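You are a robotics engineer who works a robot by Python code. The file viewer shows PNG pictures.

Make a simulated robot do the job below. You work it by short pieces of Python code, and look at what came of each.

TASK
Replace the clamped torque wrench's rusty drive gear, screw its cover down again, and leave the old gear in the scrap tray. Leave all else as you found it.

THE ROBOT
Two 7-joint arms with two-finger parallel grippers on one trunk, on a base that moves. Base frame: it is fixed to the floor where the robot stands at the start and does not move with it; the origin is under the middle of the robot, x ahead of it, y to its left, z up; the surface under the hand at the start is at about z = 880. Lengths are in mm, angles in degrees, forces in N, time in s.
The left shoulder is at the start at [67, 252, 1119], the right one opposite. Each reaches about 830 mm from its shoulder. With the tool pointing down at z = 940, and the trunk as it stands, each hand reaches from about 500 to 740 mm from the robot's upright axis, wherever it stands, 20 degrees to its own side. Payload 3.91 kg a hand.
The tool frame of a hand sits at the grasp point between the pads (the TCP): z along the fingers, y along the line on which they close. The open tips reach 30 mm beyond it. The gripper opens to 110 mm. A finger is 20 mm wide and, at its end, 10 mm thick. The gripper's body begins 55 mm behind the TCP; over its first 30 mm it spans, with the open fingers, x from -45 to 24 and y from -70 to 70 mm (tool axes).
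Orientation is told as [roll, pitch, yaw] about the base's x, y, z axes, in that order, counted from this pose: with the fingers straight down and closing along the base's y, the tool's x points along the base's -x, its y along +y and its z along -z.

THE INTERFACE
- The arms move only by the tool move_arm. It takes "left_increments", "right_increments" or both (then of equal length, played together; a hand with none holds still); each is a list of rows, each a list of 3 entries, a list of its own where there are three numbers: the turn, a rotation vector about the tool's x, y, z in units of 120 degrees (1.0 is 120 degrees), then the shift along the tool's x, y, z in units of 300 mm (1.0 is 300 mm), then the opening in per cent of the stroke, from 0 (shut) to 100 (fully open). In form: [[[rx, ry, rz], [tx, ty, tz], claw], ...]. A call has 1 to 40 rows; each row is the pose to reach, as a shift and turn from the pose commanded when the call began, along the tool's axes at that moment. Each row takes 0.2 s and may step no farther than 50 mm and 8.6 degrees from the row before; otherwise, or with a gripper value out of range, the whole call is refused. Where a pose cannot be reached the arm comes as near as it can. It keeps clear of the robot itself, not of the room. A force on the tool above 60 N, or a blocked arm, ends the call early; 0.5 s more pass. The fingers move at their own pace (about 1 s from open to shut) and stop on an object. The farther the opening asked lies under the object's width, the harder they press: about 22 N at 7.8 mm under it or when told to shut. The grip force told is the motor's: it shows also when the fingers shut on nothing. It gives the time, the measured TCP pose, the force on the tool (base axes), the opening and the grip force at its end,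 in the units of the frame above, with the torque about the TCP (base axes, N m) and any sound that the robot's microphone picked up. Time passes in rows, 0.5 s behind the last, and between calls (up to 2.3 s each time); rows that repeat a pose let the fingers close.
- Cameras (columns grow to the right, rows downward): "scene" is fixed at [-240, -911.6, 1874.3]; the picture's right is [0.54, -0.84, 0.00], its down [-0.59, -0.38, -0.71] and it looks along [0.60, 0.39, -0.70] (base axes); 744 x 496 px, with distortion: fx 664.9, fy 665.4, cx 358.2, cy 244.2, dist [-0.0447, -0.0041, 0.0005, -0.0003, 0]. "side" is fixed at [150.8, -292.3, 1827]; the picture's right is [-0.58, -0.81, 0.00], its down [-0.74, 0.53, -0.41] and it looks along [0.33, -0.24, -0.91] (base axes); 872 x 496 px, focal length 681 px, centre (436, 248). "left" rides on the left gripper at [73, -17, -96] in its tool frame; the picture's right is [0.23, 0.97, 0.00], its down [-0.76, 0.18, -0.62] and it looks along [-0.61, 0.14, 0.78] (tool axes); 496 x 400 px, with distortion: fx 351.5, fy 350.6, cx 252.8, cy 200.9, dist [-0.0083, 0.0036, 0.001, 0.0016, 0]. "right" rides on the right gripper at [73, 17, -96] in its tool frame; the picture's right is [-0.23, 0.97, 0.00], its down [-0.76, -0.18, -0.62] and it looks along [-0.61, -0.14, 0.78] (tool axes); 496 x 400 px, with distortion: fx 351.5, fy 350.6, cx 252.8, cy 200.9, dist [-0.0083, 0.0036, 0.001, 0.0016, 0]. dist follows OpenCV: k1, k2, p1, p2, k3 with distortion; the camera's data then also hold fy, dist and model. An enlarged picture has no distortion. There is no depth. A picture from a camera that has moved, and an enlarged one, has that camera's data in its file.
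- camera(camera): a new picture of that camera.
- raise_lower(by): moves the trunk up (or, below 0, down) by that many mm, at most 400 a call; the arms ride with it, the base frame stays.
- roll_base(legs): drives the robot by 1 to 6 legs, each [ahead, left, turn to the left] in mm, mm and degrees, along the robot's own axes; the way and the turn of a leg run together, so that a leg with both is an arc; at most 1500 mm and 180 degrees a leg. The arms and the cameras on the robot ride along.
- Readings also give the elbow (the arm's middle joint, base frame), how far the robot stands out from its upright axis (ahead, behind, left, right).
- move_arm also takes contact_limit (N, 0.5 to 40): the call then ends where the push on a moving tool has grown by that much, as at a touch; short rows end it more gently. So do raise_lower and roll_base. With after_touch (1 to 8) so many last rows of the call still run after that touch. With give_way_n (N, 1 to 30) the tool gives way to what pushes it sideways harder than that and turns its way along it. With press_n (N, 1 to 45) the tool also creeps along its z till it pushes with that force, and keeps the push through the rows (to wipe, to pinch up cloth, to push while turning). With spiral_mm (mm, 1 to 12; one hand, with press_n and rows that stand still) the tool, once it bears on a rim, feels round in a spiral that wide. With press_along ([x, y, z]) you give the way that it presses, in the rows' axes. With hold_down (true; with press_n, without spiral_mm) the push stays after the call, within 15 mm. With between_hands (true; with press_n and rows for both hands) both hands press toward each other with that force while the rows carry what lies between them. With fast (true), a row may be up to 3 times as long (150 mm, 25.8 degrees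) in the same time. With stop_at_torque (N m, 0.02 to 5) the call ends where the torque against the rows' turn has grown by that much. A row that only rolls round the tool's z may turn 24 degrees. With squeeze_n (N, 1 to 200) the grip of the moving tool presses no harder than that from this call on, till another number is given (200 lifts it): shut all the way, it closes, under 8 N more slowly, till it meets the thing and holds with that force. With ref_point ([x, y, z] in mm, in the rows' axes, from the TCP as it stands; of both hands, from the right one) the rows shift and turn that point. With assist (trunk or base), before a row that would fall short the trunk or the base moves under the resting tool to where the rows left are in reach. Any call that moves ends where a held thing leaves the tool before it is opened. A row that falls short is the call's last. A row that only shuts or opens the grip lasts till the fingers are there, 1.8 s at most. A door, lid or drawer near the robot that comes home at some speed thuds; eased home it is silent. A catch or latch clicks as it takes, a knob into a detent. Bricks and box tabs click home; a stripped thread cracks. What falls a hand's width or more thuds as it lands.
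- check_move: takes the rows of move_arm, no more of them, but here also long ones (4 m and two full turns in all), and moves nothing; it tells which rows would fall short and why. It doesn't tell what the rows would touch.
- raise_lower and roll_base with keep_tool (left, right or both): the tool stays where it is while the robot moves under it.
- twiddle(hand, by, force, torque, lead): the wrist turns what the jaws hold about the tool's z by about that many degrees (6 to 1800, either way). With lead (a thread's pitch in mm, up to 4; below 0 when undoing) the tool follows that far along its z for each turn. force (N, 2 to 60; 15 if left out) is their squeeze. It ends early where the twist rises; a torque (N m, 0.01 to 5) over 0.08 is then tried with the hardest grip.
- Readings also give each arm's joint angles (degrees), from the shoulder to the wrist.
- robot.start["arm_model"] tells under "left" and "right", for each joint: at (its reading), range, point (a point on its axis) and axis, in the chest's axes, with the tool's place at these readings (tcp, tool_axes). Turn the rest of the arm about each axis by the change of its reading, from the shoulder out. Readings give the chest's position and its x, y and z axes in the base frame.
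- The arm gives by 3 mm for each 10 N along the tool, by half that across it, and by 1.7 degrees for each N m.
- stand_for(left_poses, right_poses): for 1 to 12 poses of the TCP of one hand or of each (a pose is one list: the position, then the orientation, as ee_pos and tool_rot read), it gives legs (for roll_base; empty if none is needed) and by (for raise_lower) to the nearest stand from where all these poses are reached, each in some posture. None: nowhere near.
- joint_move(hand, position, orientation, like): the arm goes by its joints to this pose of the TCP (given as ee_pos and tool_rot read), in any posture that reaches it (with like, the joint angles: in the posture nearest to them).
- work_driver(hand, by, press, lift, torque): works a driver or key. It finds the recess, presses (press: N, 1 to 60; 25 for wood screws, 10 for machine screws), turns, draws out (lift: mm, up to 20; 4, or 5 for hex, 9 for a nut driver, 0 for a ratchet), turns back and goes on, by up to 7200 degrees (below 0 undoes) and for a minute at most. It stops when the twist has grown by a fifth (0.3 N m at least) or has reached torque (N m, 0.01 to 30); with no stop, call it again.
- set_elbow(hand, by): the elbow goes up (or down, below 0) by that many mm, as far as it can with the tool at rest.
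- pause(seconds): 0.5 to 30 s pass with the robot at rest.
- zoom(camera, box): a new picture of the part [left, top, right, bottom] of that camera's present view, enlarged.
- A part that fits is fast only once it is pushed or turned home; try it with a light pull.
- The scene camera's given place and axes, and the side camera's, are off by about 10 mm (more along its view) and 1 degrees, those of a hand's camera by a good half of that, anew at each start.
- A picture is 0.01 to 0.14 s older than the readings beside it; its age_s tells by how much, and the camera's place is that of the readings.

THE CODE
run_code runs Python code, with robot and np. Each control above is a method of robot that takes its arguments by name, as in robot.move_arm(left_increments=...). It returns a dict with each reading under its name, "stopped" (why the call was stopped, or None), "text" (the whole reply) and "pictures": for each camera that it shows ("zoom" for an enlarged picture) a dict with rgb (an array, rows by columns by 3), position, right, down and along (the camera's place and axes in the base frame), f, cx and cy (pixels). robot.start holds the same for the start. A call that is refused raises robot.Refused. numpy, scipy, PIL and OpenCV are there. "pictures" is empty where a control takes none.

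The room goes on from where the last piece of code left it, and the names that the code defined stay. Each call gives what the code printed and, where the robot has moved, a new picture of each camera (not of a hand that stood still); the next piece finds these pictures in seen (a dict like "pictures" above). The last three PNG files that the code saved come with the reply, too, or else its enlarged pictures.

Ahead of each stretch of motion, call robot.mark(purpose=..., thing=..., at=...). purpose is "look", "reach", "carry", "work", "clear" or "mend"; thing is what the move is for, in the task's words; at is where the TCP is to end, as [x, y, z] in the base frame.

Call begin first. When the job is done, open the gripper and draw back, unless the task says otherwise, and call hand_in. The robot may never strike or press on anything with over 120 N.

Request:
begin()

```text
The code runs in /workdir/runs/start0.
time_s: 0.0
left_ee_pos: [428.7, -62.6, 1082.1]
left_tool_rot: [0.1, -0.1, 0.1]
left_force: [0.5, 0.1, 0.0]
left_ft_torque: [-0.01, -0.01, -0.01]
left_grip_width: 110.1
left_grip_force: 0.0
left_joint angles: [132.9, 2.7, -80.3, 88.3, -75.5, 100.4, -91.7]
left_elbow: [388.0, 236.5, 1206.1]
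right_ee_pos: [270.6, -419.2, 1063.0]
right_tool_rot: [-0.1, 0.0, 0.0]
right_force: [0.5, 0.6, 1.1]
right_ft_torque: [-0.02, 0.03, -0.01]
right_grip_width: 110.0
right_grip_force: 0.1
right_joint angles: [-32.1, 82.1, 93.7, 136.2, 112.5, -115.2, 43.2]
right_elbow: [53.0, -586.8, 1113.2]
trunk travel left (down, up): [-383.0, 131.0]
robot x, y, heading: [-0.3, 1.5, 0.0]
stands out: [481.0, 297.0, 313.0, 654.0]
chest position: [48.2, 0.5, 1128.3]
chest axes: [[0.8805, 0.0, -0.4741], [0.0, 1.0, 0.0], [0.4741, 0.0, 0.8805]]
at 0 s; pictures: scene, right, left, side
```

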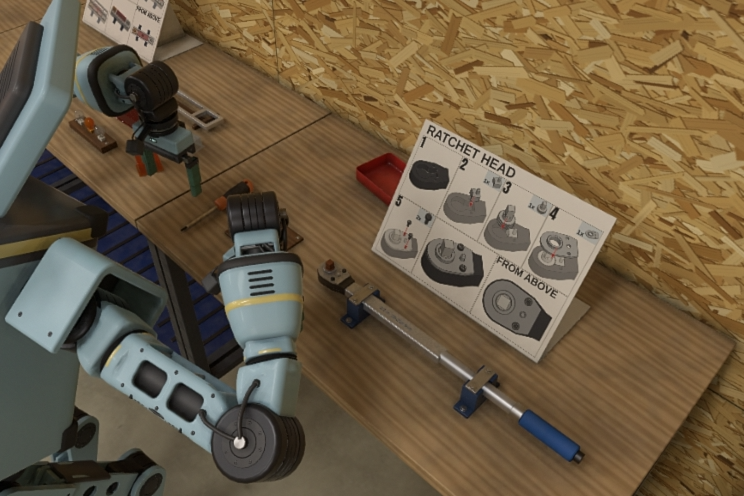

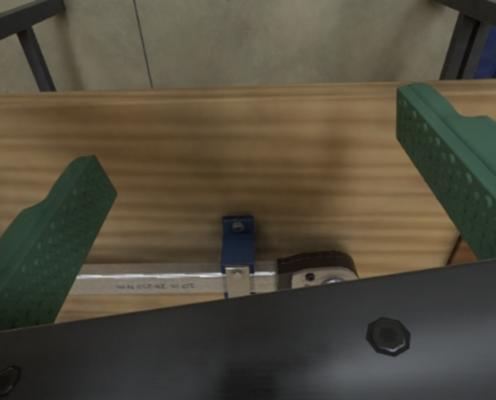

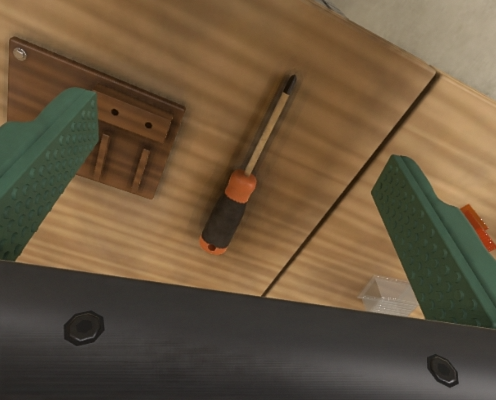

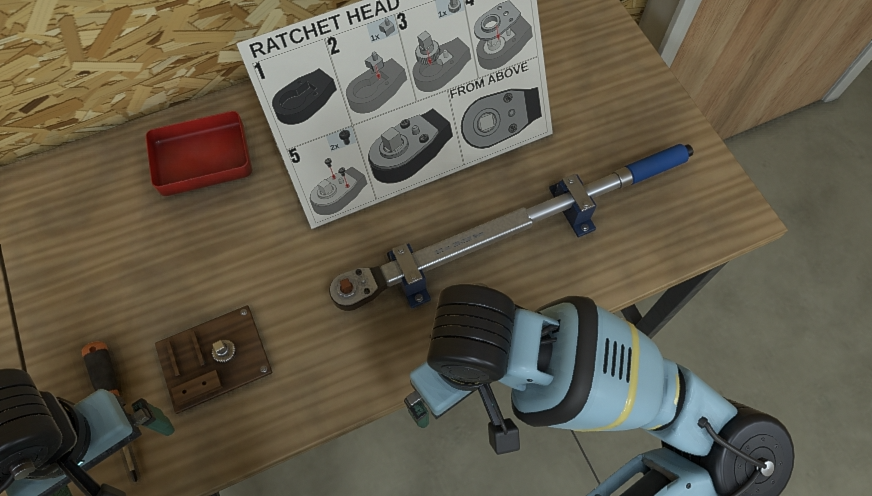

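```python
import json
print(robot.start.keys())
for k,v in robot.start['pictures'].items():
    print(k,{a:(b if a!='rgb' else b.shape) for a,b in v.items()})
print(robot.start['arm_model'])
from PIL import Image
def Z(cam,box,name=None):
    r=robot.zoom(camera=cam,box=box)
    p=r['pictures']['zoom']
    if name: Image.fromarray(p['rgb']).save(name)
    return p
z1=Z('side',[230,0,570,240],'a.png')
z2=Z('side',[315,245,425,325],'b.png')
z3=Z('side',[145,295,285,420],'c.png')
print({a:(b if a!='rgb' else b.shape) for a,b in z2.items()})
```

```text
dict_keys(['stopped', 'text', 'time_s', 'left_ee_pos', 'left_tool_rot', 'left_force', 'left_ft_torque', 'left_grip_width', 'left_grip_force', 'left_joint angles', 'left_elbow', 'right_ee_pos', 'right_tool_rot', 'right_force', 'right_ft_torque', 'right_grip_width', 'right_grip_force', 'right_joint angles', 'right_elbow', 'trunk travel left (down, up)', 'robot x, y, heading', 'stands out', 'chest position', 'chest axes', 'pictures', 'arm_model'])
scene {'position': array([-240. , -911.6, 1874.3]), 'right': array([ 0.5428, -0.8399,  0.    ]), 'down': array([-0.5908, -0.3819, -0.7107]), 'along': array([ 0.5969,  0.3858, -0.7035]), 'f': 664.9, 'cx': 358.2, 'cy': 244.2, 'fy': 665.4, 'dist': array([-0.0447, -0.0041,  0.0005, -0.0003,  0.    ]), 'model': 'radial', 'age_s': 0.043, 'rgb': (496, 744, 3)}
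right {'position': array([ 198.4, -401.9, 1159.3]), 'right': array([ 2.263e-01,  9.741e-01, -4.000e-04]), 'down': array([ 0.7615, -0.1766,  0.6237]), 'along': array([ 0.6074, -0.1414, -0.7816]), 'f': 351.5, 'cx': 252.8, 'cy': 200.9, 'fy': 350.6, 'dist': array([-0.0083,  0.0036,  0.001 ,  0.0016,  0.    ]), 'model': 'radial', 'age_s': 0.025, 'rgb': (400, 496, 3)}
left {'position': array([ 355. ,  -79.6, 1176.9]), 'right': array([-0.2288,  0.9735, -0.    ]), 'down': array([0.7611, 0.179 , 0.6235]), 'along': array([ 0.6069,  0.1427, -0.7818]), 'f': 351.5, 'cx': 252.8, 'cy': 200.9, 'fy': 350.6, 'dist': array([-0.0083,  0.0036,  0.001 ,  0.0016,  0.    ]), 'model': 'radial', 'age_s': 0.046, 'rgb': (400, 496, 3)}
side {'position': array([ 150.8, -292.3, 1827. ]), 'right': array([-0.5829, -0.8126,  0.    ]), 'down': array([-0.7427,  0.5327, -0.4058]), 'along': array([ 0.3297, -0.2365, -0.914 ]), 'f': 681.4, 'cx': 436.0, 'cy': 248.0, 'age_s': 0.021, 'rgb': (496, 872, 3)}
{'left': {'at': [132.94, 2.67, -80.33, 88.26, -75.53, 100.45, -91.7], 'range': [[-66.0, 170.0], [-23.0, 147.0], [-147.0, 147.0], [2.0, 144.0], [-164.0, 164.0], [-115.0, 115.0], [-172.0, 172.0]], 'point': [[20.0, 182.0, 0.0], [20.0, 252.0, 0.0], [93.0, 256.7, 67.9], [261.0, 238.0, 231.1], [277.2, 143.7, 268.5], [265.0, -61.7, 305.0], [291.1, -61.7, 256.6]], 'axis': [[0.0, -1.0, 0.0], [-0.6812, 0.0, 0.7321], [-0.7313, -0.0466, -0.6804], [0.6772, -0.1678, -0.7164], [0.0586, 0.9829, -0.1748], [0.8794, 0.0321, 0.475], [-0.4752, 0.0003, 0.8799]], 'slides': [False, False, False, False, False, False, False], 'tcp': [355.3, -61.7, 137.9], 'tool_axes': [[-0.8799, -0.0025, -0.4752], [-0.002, 1.0, -0.0014], [0.4752, -0.0003, -0.8799]]}, 'right': {'at': [-32.09, 82.12, 93.66, 136.2, 112.45, -115.17, 43.24], 'range': [[-66.0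, 170.0], [-23.0, 147.0], [-147.0, 147.0], [2.0, 144.0], [-164.0, 164.0], [-115.0, 115.0], [-172.0, 172.0]], 'point': [[20.0, -182.0, 0.0], [20.0, -252.0, 0.0], [12.7, -350.9, -11.6], [9.9, -585.8, -12.5], [55.8, -548.3, 71.5], [134.9, -418.7, 215.0], [161.0, -418.7, 166.5]], 'axis': [[0.0, -1.0, 0.0], [-0.8472, 0.0, 0.5313], [-0.0728, -0.9906, -0.1161], [-0.879, 0.0087, 0.4767], [0.3786, 0.6203, 0.6869], [0.6034, -0.7282, 0.325], [0.4741, 0.0, -0.8805]], 'slides': [False, False, False, False, False, False, False], 'tcp': [225.0, -418.7, 47.7], 'tool_axes': [[-0.8805, -0.0005, -0.4741], [-0.0004, 1.0, -0.0002], [0.4741, 0.0, -0.8805]]}}
{'position': array([ 150.8, -292.3, 1827. ]), 'right': array([-0.5829, -0.8126,  0.    ]), 'down': array([-0.7427,  0.5327, -0.4058]), 'along': array([ 0.3297, -0.2365, -0.914 ]), 'f': 4224.5, 'cx': 845.2, 'cy': 18.6, 'age_s': 0.021, 'rgb': (496, 872, 3)}
at 0 s; pictures: a.png, b.png, c.png
```

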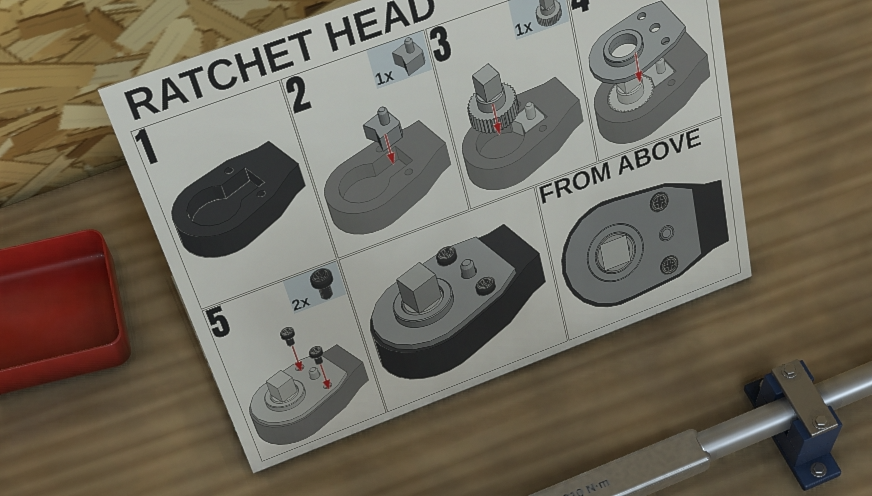

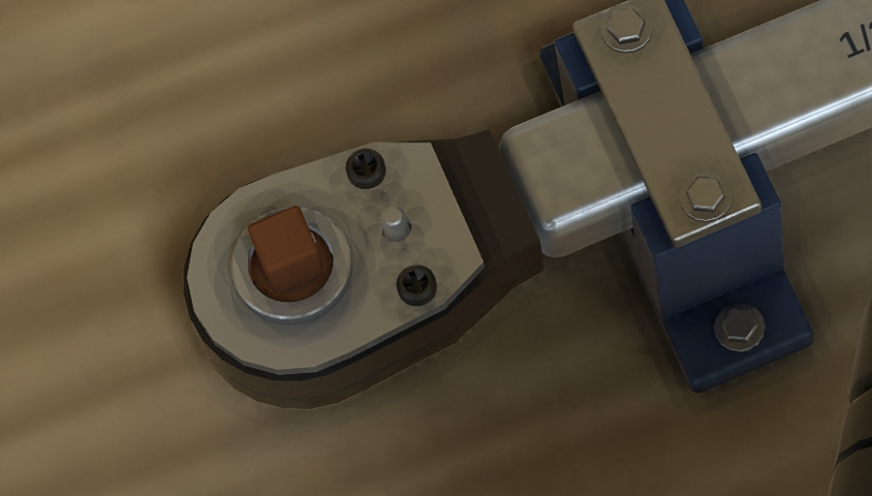

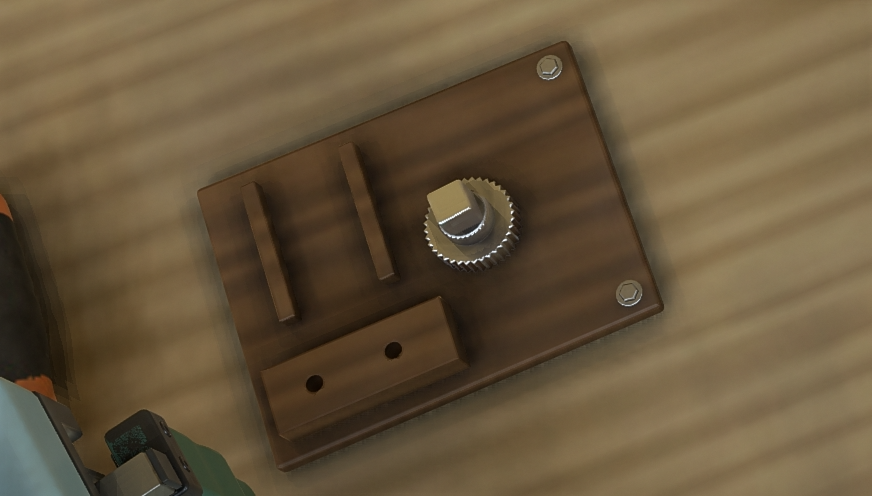

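```python
z4=Z('scene',[305,245,395,325],'a.png')
z5=Z('scene',[165,165,325,265],'b.png')
z6=Z('scene',[365,115,625,365],'c.png')
```

```text
at 0 s; pictures: a.png, b.png, c.png
```

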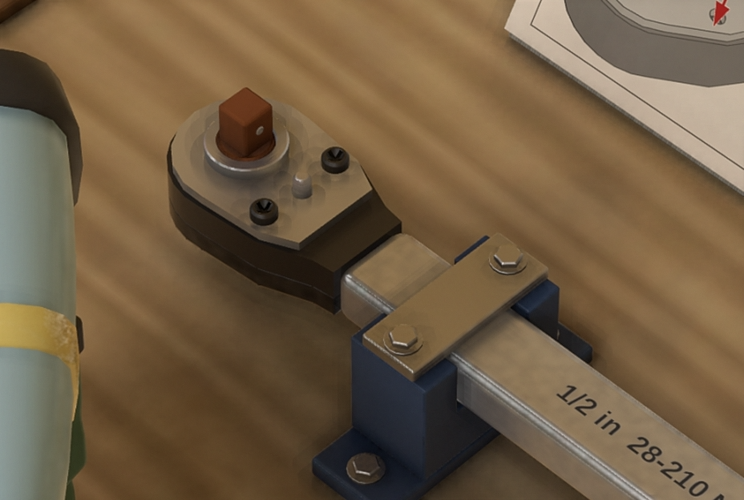

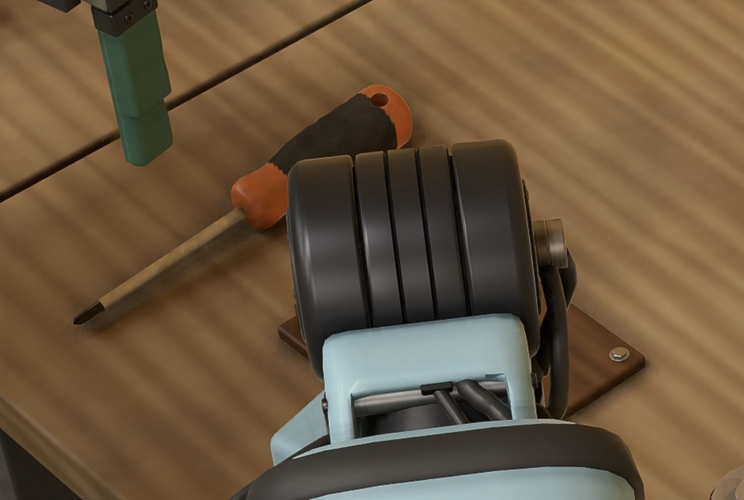

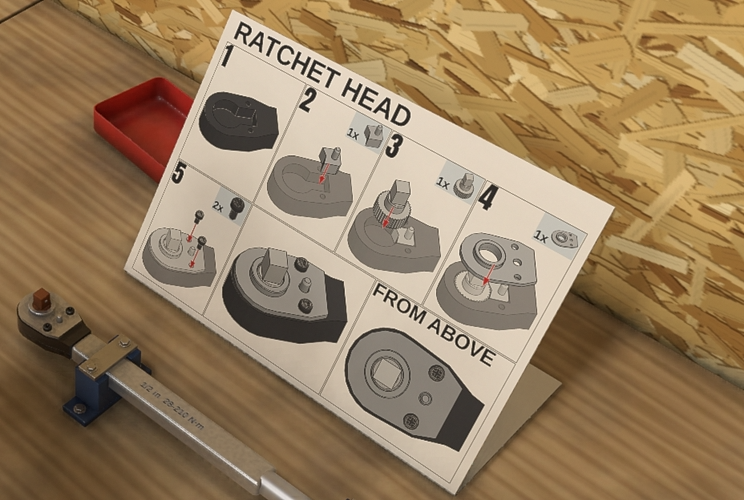

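```python
z7=Z('left',[170,60,330,270],'a.png')
z8=Z('left',[0,25,200,205],'b.png')
z9=Z('right',[260,235,370,305],'c.png')
```

```text
at 0 s; pictures: a.png, b.png, c.png
```

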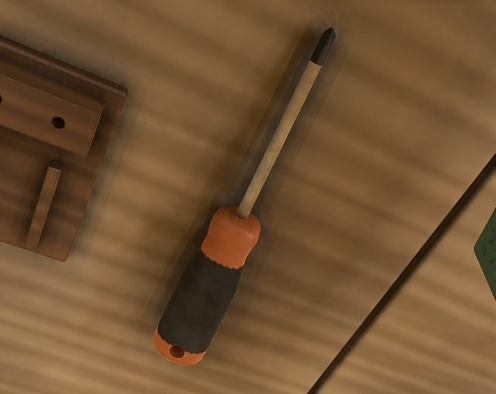

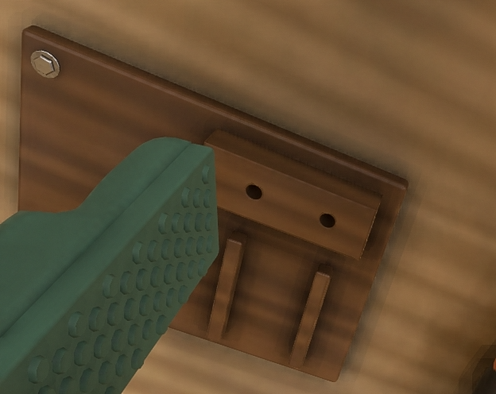

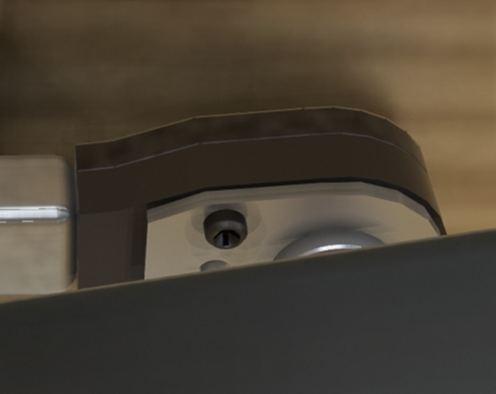

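```python
import cv2
from scipy.spatial.transform import Rotation as Rot
from scipy.optimize import least_squares
np.set_printoptions(precision=2,suppress=True,linewidth=160)
def camR(p): return np.array([p['right'],p['down'],p['along']],float)
def ray(p,uv):
    K=np.array([[p['f'],0,p['cx']],[0,p.get('fy',p['f']),p['cy']],[0,0,1.]])
    if p.get('dist') is not None:
        x,y=cv2.undistortPoints(np.array([[uv]],float),K,np.array(p['dist'],float))[0,0]
    else: x,y=(uv[0]-p['cx'])/p['f'],(uv[1]-p['cy'])/p.get('fy',p['f'])
    d=camR(p).T@np.array([x,y,1.]); return np.array(p['position'],float),d/np.linalg.norm(d)
def proj(p,X):
    X=np.atleast_2d(np.array(X,float)); c=(X-p['position'])@camR(p).T
    K=np.array([[p['f'],0,p['cx']],[0,p.get('fy',p['f']),p['cy']],[0,0,1.]])
    d=np.array(p['dist'],float) if p.get('dist') is not None else np.zeros(5)
    return cv2.projectPoints(c,np.zeros(3),np.zeros(3),K,d)[0][:,0].squeeze()
def onz(p,uv,z):
    o,d=ray(p,uv); return o+d*(z-o[2])/d[2]
def tri(*obs):
    A=np.zeros((3,3));b=np.zeros(3);L=[]
    for p,uv in obs:
        o,d=ray(p,uv);M=np.eye(3)-np.outer(d,d);A+=M;b+=M@o;L.append((o,M))
    X=np.linalg.solve(A,b); return X,np.array([np.linalg.norm(M@(X-o)) for o,M in L])
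S0=robot.start['pictures']
print('screw near',tri((z2,(417,281)),(z4,(264,207)),(z9,(226,237))))
print('screw near',tri((z2,(417,281)),(z4,(264,207))))
print('screw far',tri((z2,(365,164)),(z4,(336,156))))
print('pin',tri((z2,(392,215)),(z4,(302,177))))
print('square top',tri((z2,(282,235)),(z4,(246,104))))
print('clamp bolt',tri((z2,(739,325)),(z4,(365,465)),(S0['right'],(238,227))))
print('board bolt',tri((z3,(628,292)),(z5,(619,353)),(z8,(44,64))))
print('hole1',tri((z3,(393,350)),(z8,(254,191))))
print('hole2',tri((z3,(314,383)),(z8,(327,220))))
print('tip',tri((z5,(74,322)),(z7,(332,28))))
print('handle hole',tri((z5,(379,99)),(z7,(176,352))))
print('shank base',tri((z5,(240,213)),(z7,(242,215))))
for uv in [(148,130),(240,112),(252,168),(158,190)]: print('tray',onz(S0['side'],uv,905))
for uv in [(312,228),(552,133)]: print('card',onz(S0['side'],uv,880))
for uv in [(220,490),(786,232)]: print('edge',onz(S0['side'],uv,880))
for uv in [(0,95),(400,83)]: print('edge',onz(S0['right'],uv,880))
print('card top',tri((S0['side'],(237,43)),(S0['scene'],(427,120))))
```

```text
screw near (array([ 465.46, -406.76,  940.89]), array([ 8.12, 13.39,  6.21]))
screw near (array([ 470.22, -403.51,  926.34]), array([9.7, 9.7]))
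screw far (array([ 501.19, -409.59,  925.47]), array([9.84, 9.84]))
pin (array([ 485.9 , -407.31,  928.33]), array([9.95, 9.95]))
square top (array([ 490.95, -382.96,  942.67]), array([9.69, 9.69]))
clamp bolt (array([ 429.56, -468.16,  892.72]), array([ 8.53, 13.03,  5.96]))
board bolt (array([ 495.11, -246.65,  894.96]), array([22.03, 40.71, 20.46]))
hole1 (array([ 497.96, -159.34,  913.91]), array([2.27, 2.27]))
hole2 (array([ 503.72, -132.51,  913.59]), array([2.24, 2.24]))
tip (array([438.72, -18.53, 877.55]), array([7.56, 7.56]))
handle hole (array([610.04, -62.61, 921.75]), array([9.3, 9.3]))
shank base (array([532.03, -40.86, 893.82]), array([9.96, 9.96]))
tray [ 920.86 -276.23  905.  ]
tray [ 865.37 -413.04  905.  ]
tray [ 761.98 -377.03  905.  ]
tray [ 812.04 -240.21  905.  ]
card [ 631.15 -401.75  880.  ]
card [ 549.32 -812.82  880.  ]
edge [ 375.18 -104.1   880.  ]
edge [ 200.78 -990.03  880.  ]
edge [ 259.15 -630.16  880.  ]
edge [ 323.84 -310.06  880.  ]
card top (array([ 773.56, -427.54, 1129.94]), array([10.95, 10.95]))
at 0 s; pictures: none, as the robot has not moved
```

```python
AM=robot.start['arm_model']
R0=np.diag([-1.,1.,-1.])
def Rtool(rpy): return Rot.from_euler('xyz',rpy,degrees=True).as_matrix()@R0
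def rpy_of(R): return Rot.from_matrix(R@R0.T).as_euler('xyz',degrees=True)
def fk(hand,q,full=False):
    m=AM[hand]; P=np.array(m['point'],float); A=np.array(m['axis'],float); A/=np.linalg.norm(A,axis=1)[:,None]
    R=np.eye(3); t=np.zeros(3); pts=[];axs=[]
    for i in range(7):
        pts.append(R@P[i]+t); axs.append(R@A[i])
        Ri=Rot.from_rotvec(A[i]*np.radians(q[i]-m['at'][i])).as_matrix()
        t=t+R@(P[i]-Ri@P[i]); R=R@Ri
    p=R@np.array(m['tcp'])+t; Rt=R@np.array(m['tool_axes']).T
    return (p,Rt,np.array(pts),np.array(axs)) if full else (p,Rt)
def chest_of(r): return np.array(r['chest position'],float),np.array(r['chest axes'],float).T
def chest_at(x,y,h,ch=None):
    c,Rc=ch if ch is not None else (np.array([48.2,0,1128.3]),chest_of(robot.start)[1])
    Rz=Rot.from_euler('z',h,degrees=True).as_matrix(); return Rz@c+[x,y,0],Rz@Rc
def ik(hand,p,R,ch,q0=None,iters=80,nullg=0.3):
    c,Rc=ch; pc=Rc.T@(np.array(p,float)-c); Rg=Rc.T@R
    rg=np.array(AM[hand]['range']); q=np.array(AM[hand]['at'] if q0 is None else q0,float); mid=rg.mean(1); half=(rg[:,1]-rg[:,0])/2
    for it in range(iters):
        pp,Rr,pts,axs=fk(hand,q,True)
        e=np.r_[(pc-pp)/300,Rot.from_matrix(Rg@Rr.T).as_rotvec()]
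        J=np.vstack([np.cross(axs,pp-pts).T/300,axs.T])
        Jp=J.T@np.linalg.inv(J@J.T+1e-3*np.eye(6))
        g=-((q-mid)/half)**5*nullg*(it<iters-10)
        dq=Jp@e+(np.eye(7)-Jp@J)@g
        n=np.abs(dq).max()
        if n>0.3: dq*=0.3/n
        q=np.clip(q+np.degrees(dq),rg[:,0],rg[:,1])
    pp,Rr=fk(hand,q)
    return q,np.linalg.norm(pc-pp),np.degrees(np.linalg.norm(Rot.from_matrix(Rg@Rr.T).as_rotvec())),np.minimum(q-rg[:,0],rg[:,1]-q).min()
for h in('left','right'):
    p,R=fk(h,robot.start[h+'_joint angles']); c,Rc=chest_of(robot.start); print(c+Rc@p,rpy_of(Rc@R))
tests=[('left','drv',[545,-45,910],[0,0,-14]),('left','head',[485,-400,955],[0,0,-11]),('left','head90',[485,-385,955],[0,0,-101]),('left','headup',[485,-385,1030],[0,0,-101]),
 ('left','holder',[500,-135,940],[0,0,-11]),('left','rails',[545,-155,935],[0,0,-101]),('left','gear',[530,-205,945],[0,0,-56]),('left','tray',[815,-315,945],[0,-30,-30]),
 ('right','screw',[485,-405,1090],[0,0,-11]),('right','screw',[485,-405,1090],[0,0,60])]
for st in [(0,0,0),(0,-230,-11),(-40,-230,-11),(0,-280,-11),(0,-280,0),(40,-280,-11)]:
    print(st)
    ch=chest_at(*st)
    for h,n,p,o in tests:
        q,e,ea,m=ik(h,p,Rtool(o),ch); print('  ',h,n,q.round(0),round(e,1),round(ea,1),round(m))
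print(robot.stand_for(left_poses=[p+o for h,n,p,o in tests if h=='left'],right_poses=[p+o for h,n,p,o in tests if h=='right']))
```

```text
[ 426.24  -61.26 1081.18] [-0.09 -0.01  0.12]
[ 268.72 -418.23 1063.72] [0.02 0.02 0.07]
(0, 0, 0)
   left drv [ 120.    1.  -96.   68.  -86.   85. -127.] 0.0 0.0 24
   left head [ 122.  -23.  -87.   12.  -91.   91. -124.] 367.3 32.0 0
   left head90 [ 122.  -23.  -88.    9.  -88.   91. -172.] 366.1 77.0 0
   left headup [ 131.  -23.  -82.    6.  -84.   97. -172.] 358.8 78.5 0
   left holder [ 123.  -13.  -95.   61.  -83.   87. -118.] 0.0 0.0 10
   left rails [ 119.  -23.  -90.   36.  -89.   90. -172.] 2.9 50.4 0
   left gear [ 120.  -23.  -91.   18.  -88.   91. -172.] 146.1 23.3 0
   left tray [ 112.  -16.  -97.   20. -100.   59. -153.] 303.0 17.7 7
   right screw [ -7. 123.  42.  96. 117. -89.  38.] 0.0 0.0 24
   right screw [ -7. 123.  42.  96. 117. -89. -33.] 0.0 0.0 24
(0, -230, -11)
   left drv [ 118.   54.  -93.  106.  -91.   87. -132.] 0.0 0.0 28
   left head [ 126.   -2.  -96.   73.  -81.   87. -106.] 0.0 0.0 21
   left head90 [ 121.    1.  -88.   77.  -88.   92. -172.] 0.1 22.6 0
   left headup [ 125.    0.  -81.   74.  -87.  101. -172.] 0.1 23.5 0
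   left holder [ 123.   44.  -94.  111.  -87.   88. -113.] 0.0 0.0 27
   left rails [ 120.   38.  -91.   99.  -89.   90. -172.] 0.1 36.7 0
   left gear [ 123.   31.  -94.   98.  -86.   88. -158.] 0.0 0.0 14
   left tray [ 116.   -9.  -89.    7.  -90.   58. -172.] 39.2 11.2 0
   right screw [-36. 147.  82.  90. 114. -92.  66.] 77.2 10.6 0
   right screw [-36. 147.  82.  90. 114. -92.  -5.] 77.2 10.6 0
(-40, -230, -11)
   left drv [ 118.   50.  -93.   95.  -90.   87. -138.] 0.0 0.0 28
   left head [ 125.   -4.  -95.   63.  -82.   88. -114.] 0.0 0.0 19
   left head90 [ 121.   -0.  -89.   67.  -88.   92. -172.] 0.2 30.8 0
   left headup [ 125.   -2.  -82.   63.  -87.  100. -172.] 0.2 32.0 0
   left holder [ 123.   41.  -95.  102.  -87.   88. -119.] 0.0 0.0 27
   left rails [ 119.   35.  -91.   89.  -89.   90. -172.] 0.2 43.7 0
   left gear [ 123.   28.  -94.   88.  -86.   88. -166.] 0.0 0.0 6
   left tray [ 115.   -9.  -87.    5.  -90.   58. -172.] 83.7 14.3 0
   right screw [-39. 147.  83.  81. 111. -94.  62.] 113.2 14.3 0
   right screw [-39. 147.  83.  81. 111. -94.  -9.] 113.2 14.3 0
(0, -280, -11)
   left drv [ 116.   61.  -90.  106.  -92.   88. -138.] 0.0 0.0 27
   left head [ 126.    7.  -96.   84.  -81.   86. -104.] 0.0 0.0 29
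   left head90 [ 120.   10.  -88.   87.  -88.   92. -172.] 0.1 20.9 0
   left headup [ 123.    9.  -79.   85.  -86.  102. -172.] 0.1 21.4 0
   left holder [ 122.   52.  -93.  114.  -88.   89. -118.] 0.0 0.0 26
   left rails [ 120.   46.  -91.  103.  -89.   90. -172.] 0.2 40.7 0
   left gear [ 123.   39.  -94.  103.  -86.   89. -161.] 0.0 0.0 11
   left tray [ 116.    0.  -88.   19.  -93.   59. -171.] 20.8 9.0 1
   right screw [-37. 147.  85.  90. 113. -92.  72.] 120.5 16.2 0
   right screw [-37. 147.  85.  90. 113. -92.   1.] 120.5 16.2 0
(0, -280, 0)
   left drv [ 119.   43.  -95.   94.  -90.   86. -143.] 0.0 0.0 29
   left head [ 126.   -9.  -95.   69.  -81.   87. -114.] 0.0 0.0 14
   left head90 [ 121.   -6.  -88.   73.  -88.   92. -172.] 0.2 30.6 0
   left headup [ 125.   -7.  -80.   70.  -87.  101. -172.] 0.2 31.6 0
   left holder [ 124.   35.  -95.  103.  -86.   87. -123.] 0.0 0.0 28
   left rails [ 119.   28.  -91.   90.  -89.   90. -172.] 0.2 47.1 0
   left gear [ 123.   22.  -94.   90.  -86.   88. -168.] 0.0 0.0 4
   left tray [ 115.  -18.  -86.    3.  -91.   58. -172.] 78.6 18.0 0
   right screw [-31. 147.  77.  98. 117. -90.  76.] 20.5 3.2 0
   right screw [-31. 147.  77.  98. 117. -90.   5.] 20.4 3.2 0
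(40, -280, -11)
   left drv [ 115.   66.  -89.  116.  -92.   89. -133.] 0.0 0.0 26
   left head [127.   8. -96.  92. -81.  85. -96.] 0.0 0.0 30
   left head90 [ 121.   11.  -89.   95.  -87.   92. -172.] 0.1 13.4 0
   left headup [ 123.    9.  -78.   93.  -85.  102. -172.] 0.1 13.7 0
   left holder [ 122.   54.  -92.  123.  -88.   89. -111.] 0.0 0.0 21
   left rails [ 120.   48.  -90.  112.  -89.   90. -172.] 0.1 34.3 0
   left gear [ 123.   41.  -93.  112.  -86.   88. -154.] 0.0 0.0 18
   left tray [ 118.    9.  -92.   41.  -96.   59. -166.] 0.0 0.0 6
   right screw [-35. 147.  84.  98. 115. -90.  77.] 91.5 13.4 0
   right screw [-35. 147.  84.  98. 115. -90.   6.] 91.5 13.4 0
{'stopped': None, 'text': 'legs: [[150.0, -300.0, 0.0]]\nby: 0.0', 'legs': [[150.0, -300.0, 0.0]], 'by': 0.0, 'pictures': {}}
at 0 s; pictures: scene, side
```

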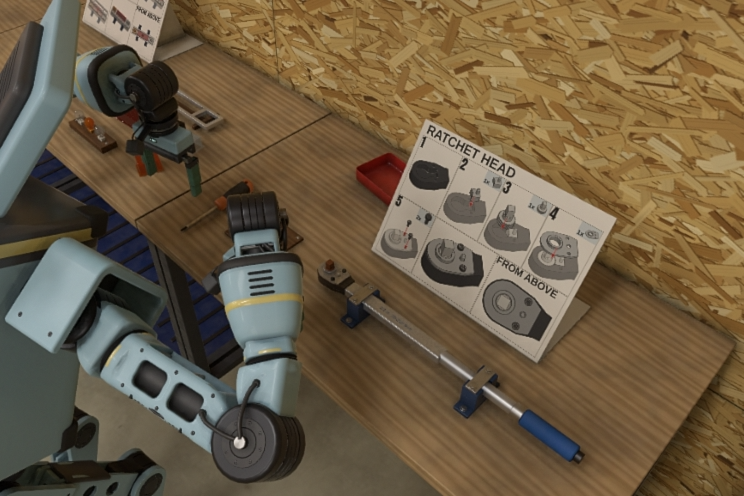

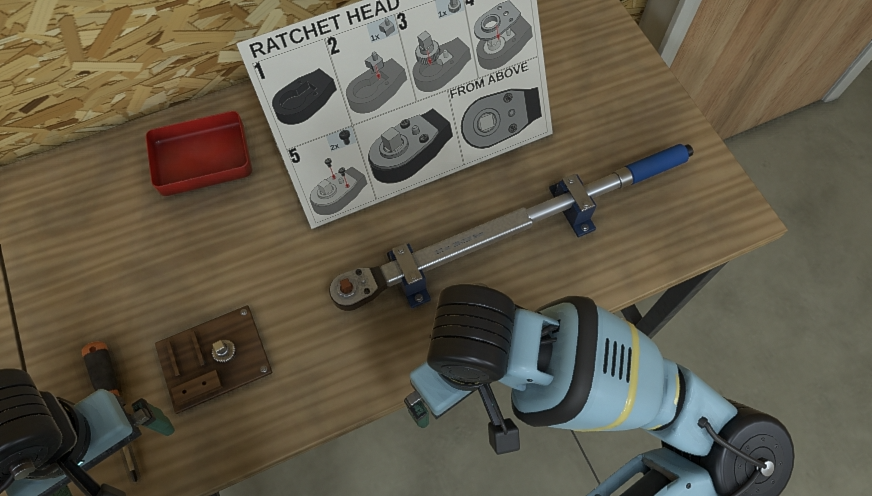

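```python
import time
rng=np.random.default_rng(0)
def ikall(hand,p,R,ch,n=25):
    rg=np.array(AM[hand]['range']); out=[]
    for i in range(n):
        q,e,ea,m=ik(hand,p,R,ch,q0=rng.uniform(rg[:,0],rg[:,1]),iters=70)
        if e<1 and ea<0.5: out.append((m,q))
    out.sort(key=lambda a:-a[0]); res=[]
    for m,q in out:
        if all(np.abs(q-r[1]).max()>40 for r in res): res.append((m,q))
    return res
t=time.time()
for st in [(40,-260,-11),(50,-220,0)]:
    ch=chest_at(*st); print(st)
    for m,q in ikall('right',[485,-405,1090],Rtool([0,0,-11]),ch): print(round(m),q.round(0), (ch[0]+ch[1]@fk('right',q,True)[2][3]).round(0))
print(time.time()-t)
tests=[('left','drv',[545,-45,910],[0,0,-14]),('left','head',[485,-410,955],[0,0,-11]),('left','head90',[485,-385,1030],[0,0,79]),('left','tray',[815,-315,945],[0,-30,-30]),('left','tray0',[815,-315,945],[0,0,-11]),
 ('right','screwN',[470,-403,1090],[0,0,-11]),('right','screwF',[501,-410,1110],[0,0,-11])]
for st in [(x,y,h) for x in (40,80) for y in (-160,-200,-240) for h in (-11,0,10)]:
    ch=chest_at(*st); s=''
    for h,n,p,o in tests:
        q,e,ea,m=ik(h,p,Rtool(o),ch,iters=50); s+=f' {n}:{m:.0f}' if e<1 else f' {n}:X{e:.0f}'
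    print(st,s,'edge',round((np.array([375,-104])-st[:2])@[.981,-.193]))
```

```text
(40, -260, -11)
20 [ 140.   22.  -90.   96.  -69.   95. -104.] [ 330. -669. 1240.]
18 [139.  21. -88.  96. 110. -97.  77.] [ 334. -669. 1231.]
(50, -220, 0)
15 [ 139.   44.  -87.  112.  111. -100.   82.] [ 360. -679. 1215.]
8 [-21. 139.  68. 112. 120. -86.  75.] [ 326. -670. 1287.]
7 [ -18.  140.   66.  112.  -58.   84. -106.] [ 322. -667. 1295.]
4.057825326919556
(40, -160, -11)  drv:29 head:6 head90:11 tray:X38 tray0:X120 screwN:2 screwF:X6 edge 318
(40, -160, 0)  drv:31 head:X108 head90:X61 tray:X118 tray0:X178 screwN:16 screwF:13 edge 318
(40, -160, 10)  drv:31 head:X223 head90:X188 tray:X214 tray0:X271 screwN:21 screwF:25 edge 318
(40, -200, -11)  drv:28 head:15 head90:19 tray:X14 tray0:X101 screwN:X16 screwF:X34 edge 310
(40, -200, 0)  drv:30 head:X18 head90:3 tray:X84 tray0:X151 screwN:11 screwF:9 edge 310
(40, -200, 10)  drv:31 head:X146 head90:X105 tray:X150 tray0:X238 screwN:22 screwF:21 edge 310
(40, -240, -11)  drv:27 head:22 head90:26 tray:2 tray0:X80 screwN:X48 screwF:X66 edge 302
(40, -240, 0)  drv:29 head:7 head90:11 tray:X53 tray0:X132 screwN:5 screwF:4 edge 302
(40, -240, 10)  drv:30 head:X71 head90:X28 tray:X164 tray0:X207 screwN:17 screwF:16 edge 302
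(80, -160, -11)  drv:24 head:7 head90:12 tray:8 tray0:X88 screwN:6 screwF:3 edge 279
(80, -160, 0)  drv:31 head:X80 head90:X34 tray:X115 tray0:X156 screwN:19 screwF:17 edge 279
(80, -160, 10)  drv:32 head:X185 head90:X144 tray:X184 tray0:X254 screwN:14 screwF:22 edge 279
(80, -200, -11)  drv:22 head:15 head90:19 tray:17 tray0:X68 screwN:0 screwF:X9 edge 271
(80, -200, 0)  drv:30 head:0 head90:5 tray:X69 tray0:X123 screwN:14 screwF:12 edge 271
(80, -200, 10)  drv:31 head:X116 head90:X74 tray:X156 tray0:X219 screwN:14 screwF:22 edge 271
(80, -240, -11)  drv:20 head:22 head90:26 tray:19 tray0:X46 screwN:X28 screwF:X40 edge 263
(80, -240, 0)  drv:29 head:8 head90:12 tray:X9 tray0:X98 screwN:8 screwF:7 edge 263
(80, -240, 10)  drv:31 head:X45 head90:0 tray:X153 tray0:X185 screwN:15 screwF:18 edge 263
at 0 s; pictures: none, as the robot has not moved
```

```python
za=Z('scene',[110,200,290,400],'a.png')
zb=Z('right',[380,0,496,95],'b.png')
qR=[139,21,-88,96,110,-97,77]
tests=[('left','drv',[545,-45,910],[0,0,-14],None),('left','head',[485,-410,955],[0,0,-11],None),('left','head90',[485,-385,1030],[0,0,79],None),('left','tray25',[815,-295,935],[0,-25,-30],None),('left','tray35',[815,-295,935],[0,-35,-30],None),
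 ('right','screwN',[470,-403,1090],[0,0,-11],qR),('right','screwF',[501,-410,1110],[0,0,-11],qR)]
for st in [(x,y,h) for x in (10,30,50) for y in (-240,-280,-320) for h in (-11,-20)]:
    ch=chest_at(*st); s=''
    for h,n,p,o,q0 in tests:
        q,e,ea,m=ik(h,p,Rtool(o),ch,q0=q0,iters=50); s+=f' {n}:{m:.0f}' if e<1 else f' {n}:X{e:.0f}'
    print(st,s,'edge',round((np.array([375,-104])-st[:2])@[.981,-.193]))
```

```text
(10, -240, -11)  drv:27 head:22 head90:25 tray25:X31 tray35:0 screwN:17 screwF:15 edge 332
(10, -240, -20)  drv:26 head:29 head90:25 tray25:1 tray35:14 screwN:18 screwF:15 edge 332
(10, -280, -11)  drv:27 head:29 head90:25 tray25:X18 tray35:0 screwN:18 screwF:15 edge 324
(10, -280, -20)  drv:26 head:29 head90:24 tray25:3 tray35:14 screwN:18 screwF:15 edge 324
(10, -320, -11)  drv:26 head:29 head90:25 tray25:X3 tray35:0 screwN:18 screwF:16 edge 316
(10, -320, -20)  drv:26 head:29 head90:24 tray25:3 tray35:12 screwN:18 screwF:15 edge 316
(30, -240, -11)  drv:27 head:22 head90:25 tray25:X13 tray35:7 screwN:17 screwF:15 edge 312
(30, -240, -20)  drv:23 head:30 head90:25 tray25:10 tray35:21 screwN:18 screwF:16 edge 312
(30, -280, -11)  drv:27 head:29 head90:26 tray25:0 tray35:9 screwN:18 screwF:16 edge 304
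(30, -280, -20)  drv:23 head:29 head90:25 tray25:10 tray35:20 screwN:18 screwF:16 edge 304
(30, -320, -11)  drv:26 head:30 head90:25 tray25:0 tray35:8 screwN:19 screwF:16 edge 297
(30, -320, -20)  drv:24 head:29 head90:24 tray25:9 tray35:18 screwN:18 screwF:16 edge 297
(50, -240, -11)  drv:27 head:22 head90:26 tray25:2 tray35:16 screwN:18 screwF:16 edge 293
(50, -240, -20)  drv:19 head:30 head90:25 tray25:16 tray35:27 screwN:18 screwF:16 edge 293
(50, -280, -11)  drv:26 head:29 head90:26 tray25:5 tray35:16 screwN:18 screwF:16 edge 285
(50, -280, -20)  drv:19 head:30 head90:25 tray25:16 tray35:25 screwN:19 screwF:16 edge 285
(50, -320, -11)  drv:26 head:30 head90:26 tray25:5 tray35:15 screwN:19 screwF:17 edge 277
(50, -320, -20)  drv:20 head:29 head90:24 tray25:14 tray35:23 screwN:19 screwF:16 edge 277
at 0 s; pictures: a.png, b.png
```

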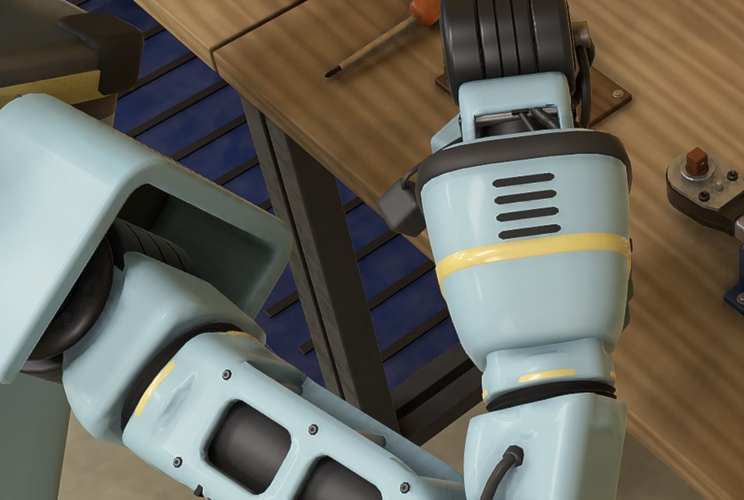

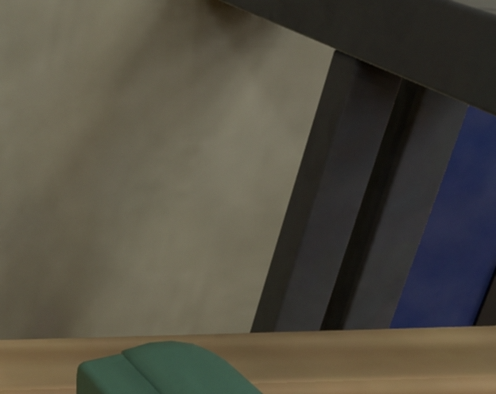

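```python
f1=Z('left',[30,70,130,150],'a.png')
f2=Z('left',[355,140,455,220],'b.png')
st=robot.start
Rl=Rtool(st['left_tool_rot']); pl=np.array(st['left_ee_pos'])
pc=S0['left']
print('cam in tool',Rl.T@(pc['position']-pl), camR(pc)@Rl)
for s,f in((-1,f1),(1,f2)):
    for x in(-10,10):
        X=pc['position']+Rl@(np.array([x,s*55,30.])-[73,-17,-96]); print(s,x,proj(f,X),proj(pc,X))
for z in (880,893):
  print(z,'tip',onz(z7,(332,28),z),'base',onz(z7,(242,215),z),'end',onz(z7,(176,362),z))
print(onz(z7,(160,325),893),onz(z7,(210,340),893))
```

```text
cam in tool [ 73.56 -16.71 -94.96] [[ 0.23  0.97  0.  ]
 [-0.76  0.18 -0.62]
 [-0.61  0.14  0.78]]
-1 -10 [430.54 382.95] [116.99 147.75]
-1 10 [428.5  160.68] [116.69 102.39]
1 -10 [ 59.09 276.59] [366.55 196.09]
1 10 [158.35  95.71] [386.77 159.34]
880 tip [444.97 -22.21 880.  ] base [553.15 -39.46 880.  ] end [676.62 -56.22 880.  ]
893 tip [441.03 -24.72 893.  ] base [544.47 -41.22 893.  ] end [662.54 -57.25 893.  ]
[632.99 -71.58 893.  ] [638.55 -40.14 893.  ]
at 0 s; pictures: a.png, b.png
```

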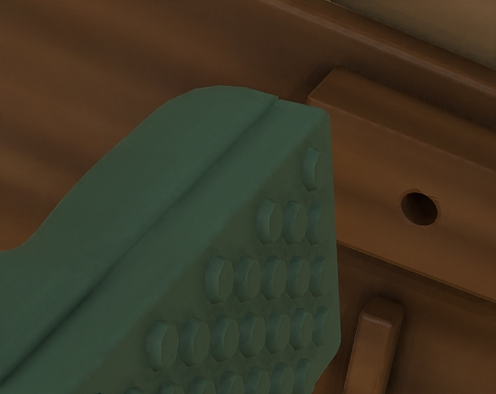

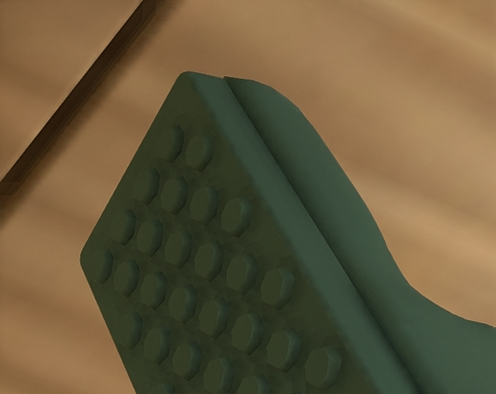

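```python
g1=Z('right',[45,135,145,215],'a.png')
g2=Z('right',[370,70,470,150],'b.png')
z10=Z('side',[60,325,190,490],'c.png')
```

```text
at 0 s; pictures: a.png, b.png, c.png
```

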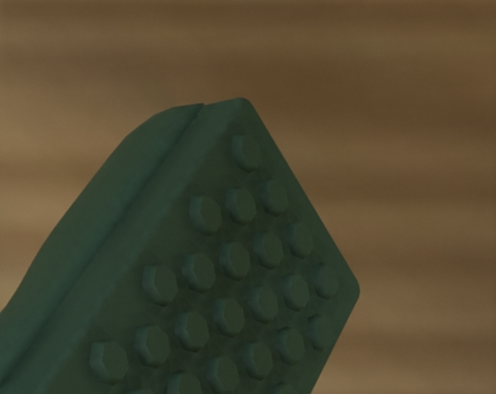

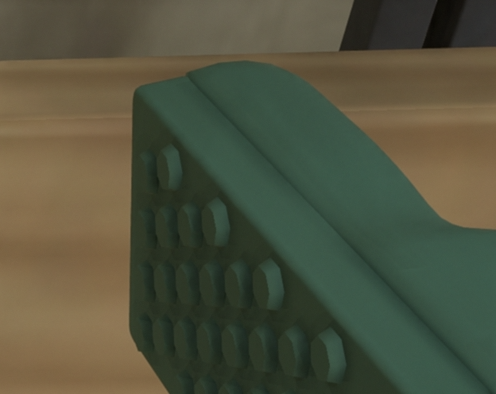

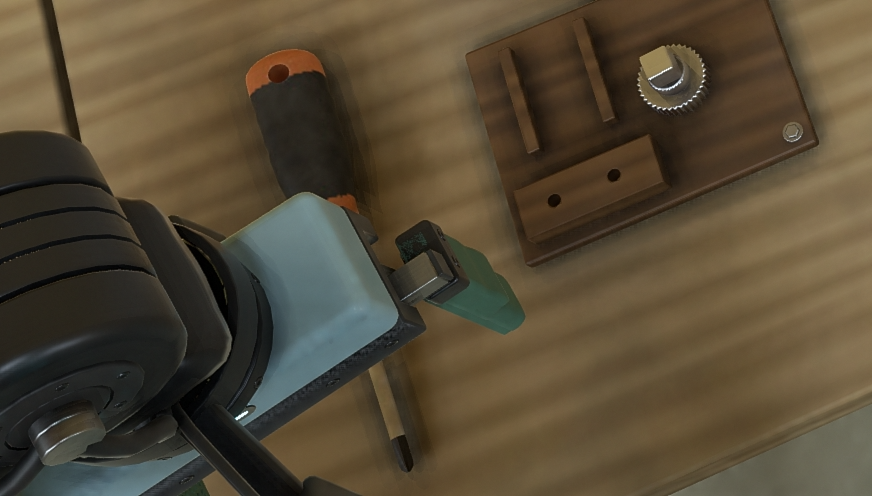

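```python
NOM={'left':(np.array([73.,-17,-96]),None),'right':(np.array([73.,17,-96]),None)}
def orth(R):
    U,_,V=np.linalg.svd(R); return U@V
for h in NOM:
    NOM[h]=(NOM[h][0],orth(camR(S0[h])@Rtool(st[h+'_tool_rot']))); print(h,NOM[h][1].round(4).tolist())
def nrm(p,uv):
    o,d=ray(p,uv); c=camR(p)@d; return c[:2]/c[2]
FO={'left':[((10,-55,30),f1,(328,108)),((-10,-55,30),f1,(342,350)),((10,55,30),f2,(184,69)),((-10,55,30),f2,(78,260))],
    'right':[((10,-55,30),g1,(245,96)),((-10,-55,30),g1,(362,290)),((10,55,30),g2,(134,87)),((-10,55,30),g2,(129,342))]}
for h in FO:
    def res(x):
        R=Rot.from_rotvec(np.radians(x[3:])).as_matrix()@NOM[h][1]; t=NOM[h][0]+NOM[h][1].T@x[:3]; r=[]
        for X,p,uv in FO[h]:
            c=R@(np.array(X)-t); r+=list((c[:2]/c[2]-nrm(p,uv))*351/0.6)
        return np.r_[r,x[:3]/[4,4,10],x[3:]/0.5]
    s=least_squares(res,np.zeros(6)); print(h,s.x,s.fun)
```

```text
left [[0.2272, 0.9739, 0.0013], [-0.7625, 0.1787, -0.6218], [-0.6058, 0.1403, 0.7831]]
right [[-0.2263, 0.9741, -0.0013], [-0.7615, -0.1777, -0.6234], [-0.6074, -0.1401, 0.7819]]
left [ 2.49  0.   11.54  0.33  0.08 -0.15] [ 0.4  -0.7  -0.09  0.8   0.33 -0.99 -0.72  1.05  0.62  0.    1.15  0.67  0.15 -0.3 ]
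right [ 3.27 -0.25 15.39  0.2  -0.09 -0.18] [-0.46 -1.28  0.84  1.25  0.04 -0.16 -0.3   0.31  0.82 -0.06  1.54  0.41 -0.18 -0.37]
at 0 s; pictures: none, as the robot has not moved
```

```python
# general bundle adjustment. obs: (cam name, picture, uv, point name); picture's own pose is the nominal one
CAL={k:np.zeros(6) for k in('scene','side','left','right')}
def fix(p,cam,x=None):
    x=CAL[cam] if x is None else x
    R=orth(camR(p)); q=dict(p); q['position']=np.array(p['position'])+R.T@x[:3]
    R2=Rot.from_rotvec(np.radians(x[3:])).as_matrix()@R; q['right'],q['down'],q['along']=R2; return q
OBS=[]
def add(name,*o):
    for cam,p,uv in o: OBS.append((name,cam,p,uv,nrm(p,uv)))
add('sN',('side',z2,(417,281)),('scene',z4,(264,207)),('right',z9,(226,237)))
add('sF',('side',z2,(365,164)),('scene',z4,(336,156)))
add('pin',('side',z2,(392,215)),('scene',z4,(302,177)))
add('sq',('side',z2,(282,235)),('scene',z4,(246,104)))
add('cb',('side',z2,(739,325)),('scene',z4,(365,465)),('right',S0['right'],(238,227)))
add('cb2',('side',z2,(706,193)),('scene',z4,(402,336)))
add('cb3',('side',z2,(626,25)),('scene',z4,(507,256)))
add('bN',('side',z3,(628,292)),('left',z8,(44,64)))
add('bF',('side',z3,(549,67)),('scene',z5,(619,353)))
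add('h1',('side',z3,(393,350)),('left',z8,(254,191)))
add('h2',('side',z3,(314,383)),('left',z8,(327,220)))
add('tip',('scene',z5,(74,322)),('left',z7,(332,28)),('side',z10,(407,472)))
add('hh',('scene',z5,(379,99)),('left',z7,(176,352)),('side',z10,(279,73)))
add('sb',('scene',z5,(240,213)),('left',z7,(242,215)))
add('tc',('scene',za,(215,52)),('left',S0['left'],(438,72)))
add('cardT',('side',S0['side'],(237,43)),('scene',z6,(232,10)))
add('cardL',('side',z1,(252,472)),('scene',z6,(124,268)))
add('cardR',('side',z1,(751,276)),('scene',z6,(455,494)))
PRI={'tc':(2,880,2),'cardL':(2,882,3),'cardR':(2,882,3)}
def BA(usef=True,show=True,sig=0.5):
    names=sorted({o[0] for o in OBS}); cams=list(CAL)
    X0=[]
    for n in names:
        oo=[(fix(o[2],o[1]),o[3]) for o in OBS if o[0]==n]; X0+=list(tri(*oo)[0])
    def res(v):
        C={c:v[6*i:6*i+6] for i,c in enumerate(cams)}; P={n:v[24+3*i:27+3*i] for i,n in enumerate(names)}; r=[]
        for n,cam,p,uv,m in OBS:
            q=fix(p,cam,C[cam]); c=camR(q)@(P[n]-q['position']); r+=list((c[:2]/c[2]-m)*c[2]/sig)
        for c in cams: r+=list(C[c]/(np.array([7,7,15,.7,.7,.7]) if c in('scene','side') else np.array([4,4,10,.4,.4,.4])))
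        for n,(ax,val,s) in PRI.items(): r.append((P[n][ax]-val)/s)
        if usef:
          for h in FO:
            x=C[h];R=Rot.from_rotvec(np.radians(x[3:])).as_matrix()@NOM[h][1]; t=NOM[h][0]+NOM[h][1].T@x[:3]
            for X,p,uv in FO[h]:
                c=R@(np.array(X)-t); r+=list((c[:2]/c[2]-nrm(p,uv))*351/0.8)
        return np.array(r)
    s=least_squares(res,np.r_[np.concatenate([CAL[c] for c in cams]),X0])
    C={c:s.x[6*i:6*i+6] for i,c in enumerate(cams)}; P={n:s.x[24+3*i:27+3*i] for i,n in enumerate(names)}
    if show:
        print('cost',s.cost,'worst',np.abs(s.fun).max())
        for c in C: print(c,C[c])
        for n in P: print(n,P[n])
    return C,P
C0,P0=BA(False); C1,P1=BA(True)
```

```text
cost 6.754170197294941 worst 1.4006328827658914
scene [ 7.89 -5.94 -9.97 -0.2  -0.3  -0.16]
side [ 1.48  3.21  1.28 -0.05 -0.2  -0.33]
left [ 1.19 -2.57 11.18  0.14  0.28 -0.07]
right [ 0.6  -1.89 14.01 -0.12 -0.04  0.01]
bF [ 566.11 -253.69  888.35]
bN [ 477.11 -234.95  887.93]
cardL [ 625.58 -403.62  882.92]
cardR [ 540.35 -814.17  882.01]
cardT [ 772.45 -434.89 1140.17]
cb [ 434.94 -471.14  888.67]
cb2 [ 450.8  -474.44  935.62]
cb3 [ 495.86 -483.71  934.86]
h1 [ 502.97 -160.09  899.65]
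h2 [ 508.59 -132.89  900.07]
hh [630.31 -60.16 911.25]
pin [ 487.41 -413.82  937.52]
sF [ 502.65 -416.22  934.64]
sN [ 471.72 -409.9   935.82]
sb [543.74 -41.48 891.8 ]
sq [ 492.33 -389.64  952.24]
tc [419.35  88.13 880.73]
tip [444.85 -24.26 888.02]
cost 10.424264076347805 worst 1.551817034796008
scene [  8.35  -5.91 -10.66  -0.35  -0.28  -0.11]
side [ 0.93  2.76 -0.42 -0.12 -0.04 -0.34]
left [ 2.94  0.04 11.56  0.32  0.24 -0.1 ]
right [ 3.45  0.43 15.52 -0.1  -0.02 -0.13]
bF [ 569.32 -251.29  889.35]
bN [ 480.06 -232.62  888.71]
cardL [ 629.13 -401.44  883.73]
cardR [ 544.11 -812.9   882.14]
cardT [ 775.57 -432.98 1141.99]
cb [ 438.12 -469.24  889.1 ]
cb2 [ 453.85 -472.64  936.22]
cb3 [ 499.01 -481.89  935.54]
h1 [ 505.91 -157.59  900.63]
h2 [ 511.52 -130.34  901.11]
hh [633.36 -57.43 912.81]
pin [ 490.46 -411.88  938.28]
sF [ 505.75 -414.26  935.42]
sN [ 474.72 -408.    936.59]
sb [546.75 -38.69 893.01]
sq [ 495.33 -387.67  953.08]
tc [422.29  91.63 881.16]
tip [447.65 -21.47 888.93]
at 0 s; pictures: none, as the robot has not moved
```

```python
CAL.update(C1)
q7=fix(z7,'left'); tip=P1['tip']; d=(P1['sb']-tip); d/=np.linalg.norm(d); print(d)
zz=Z('left',[180,155,280,265],'a.png')
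im=cv2.resize(zz['rgb'],None,fx=2,fy=2,interpolation=cv2.INTER_CUBIC)
qq=fix(zz,'left'); lat=np.cross([0,0,1],d); lat/=np.linalg.norm(lat)
for s in range(100,211,10):
    for w in(-15,-10,0,10,15):
        uv=proj(qq,tip+d*s+lat*w)*2; cv2.circle(im,tuple(int(a) for a in uv),2,(0,255,0) if s%50 else (255,255,0),-1)
Image.fromarray(im).save('a.png')
```

```text
[ 0.98 -0.17  0.04]
at 0 s; pictures: a.png
```

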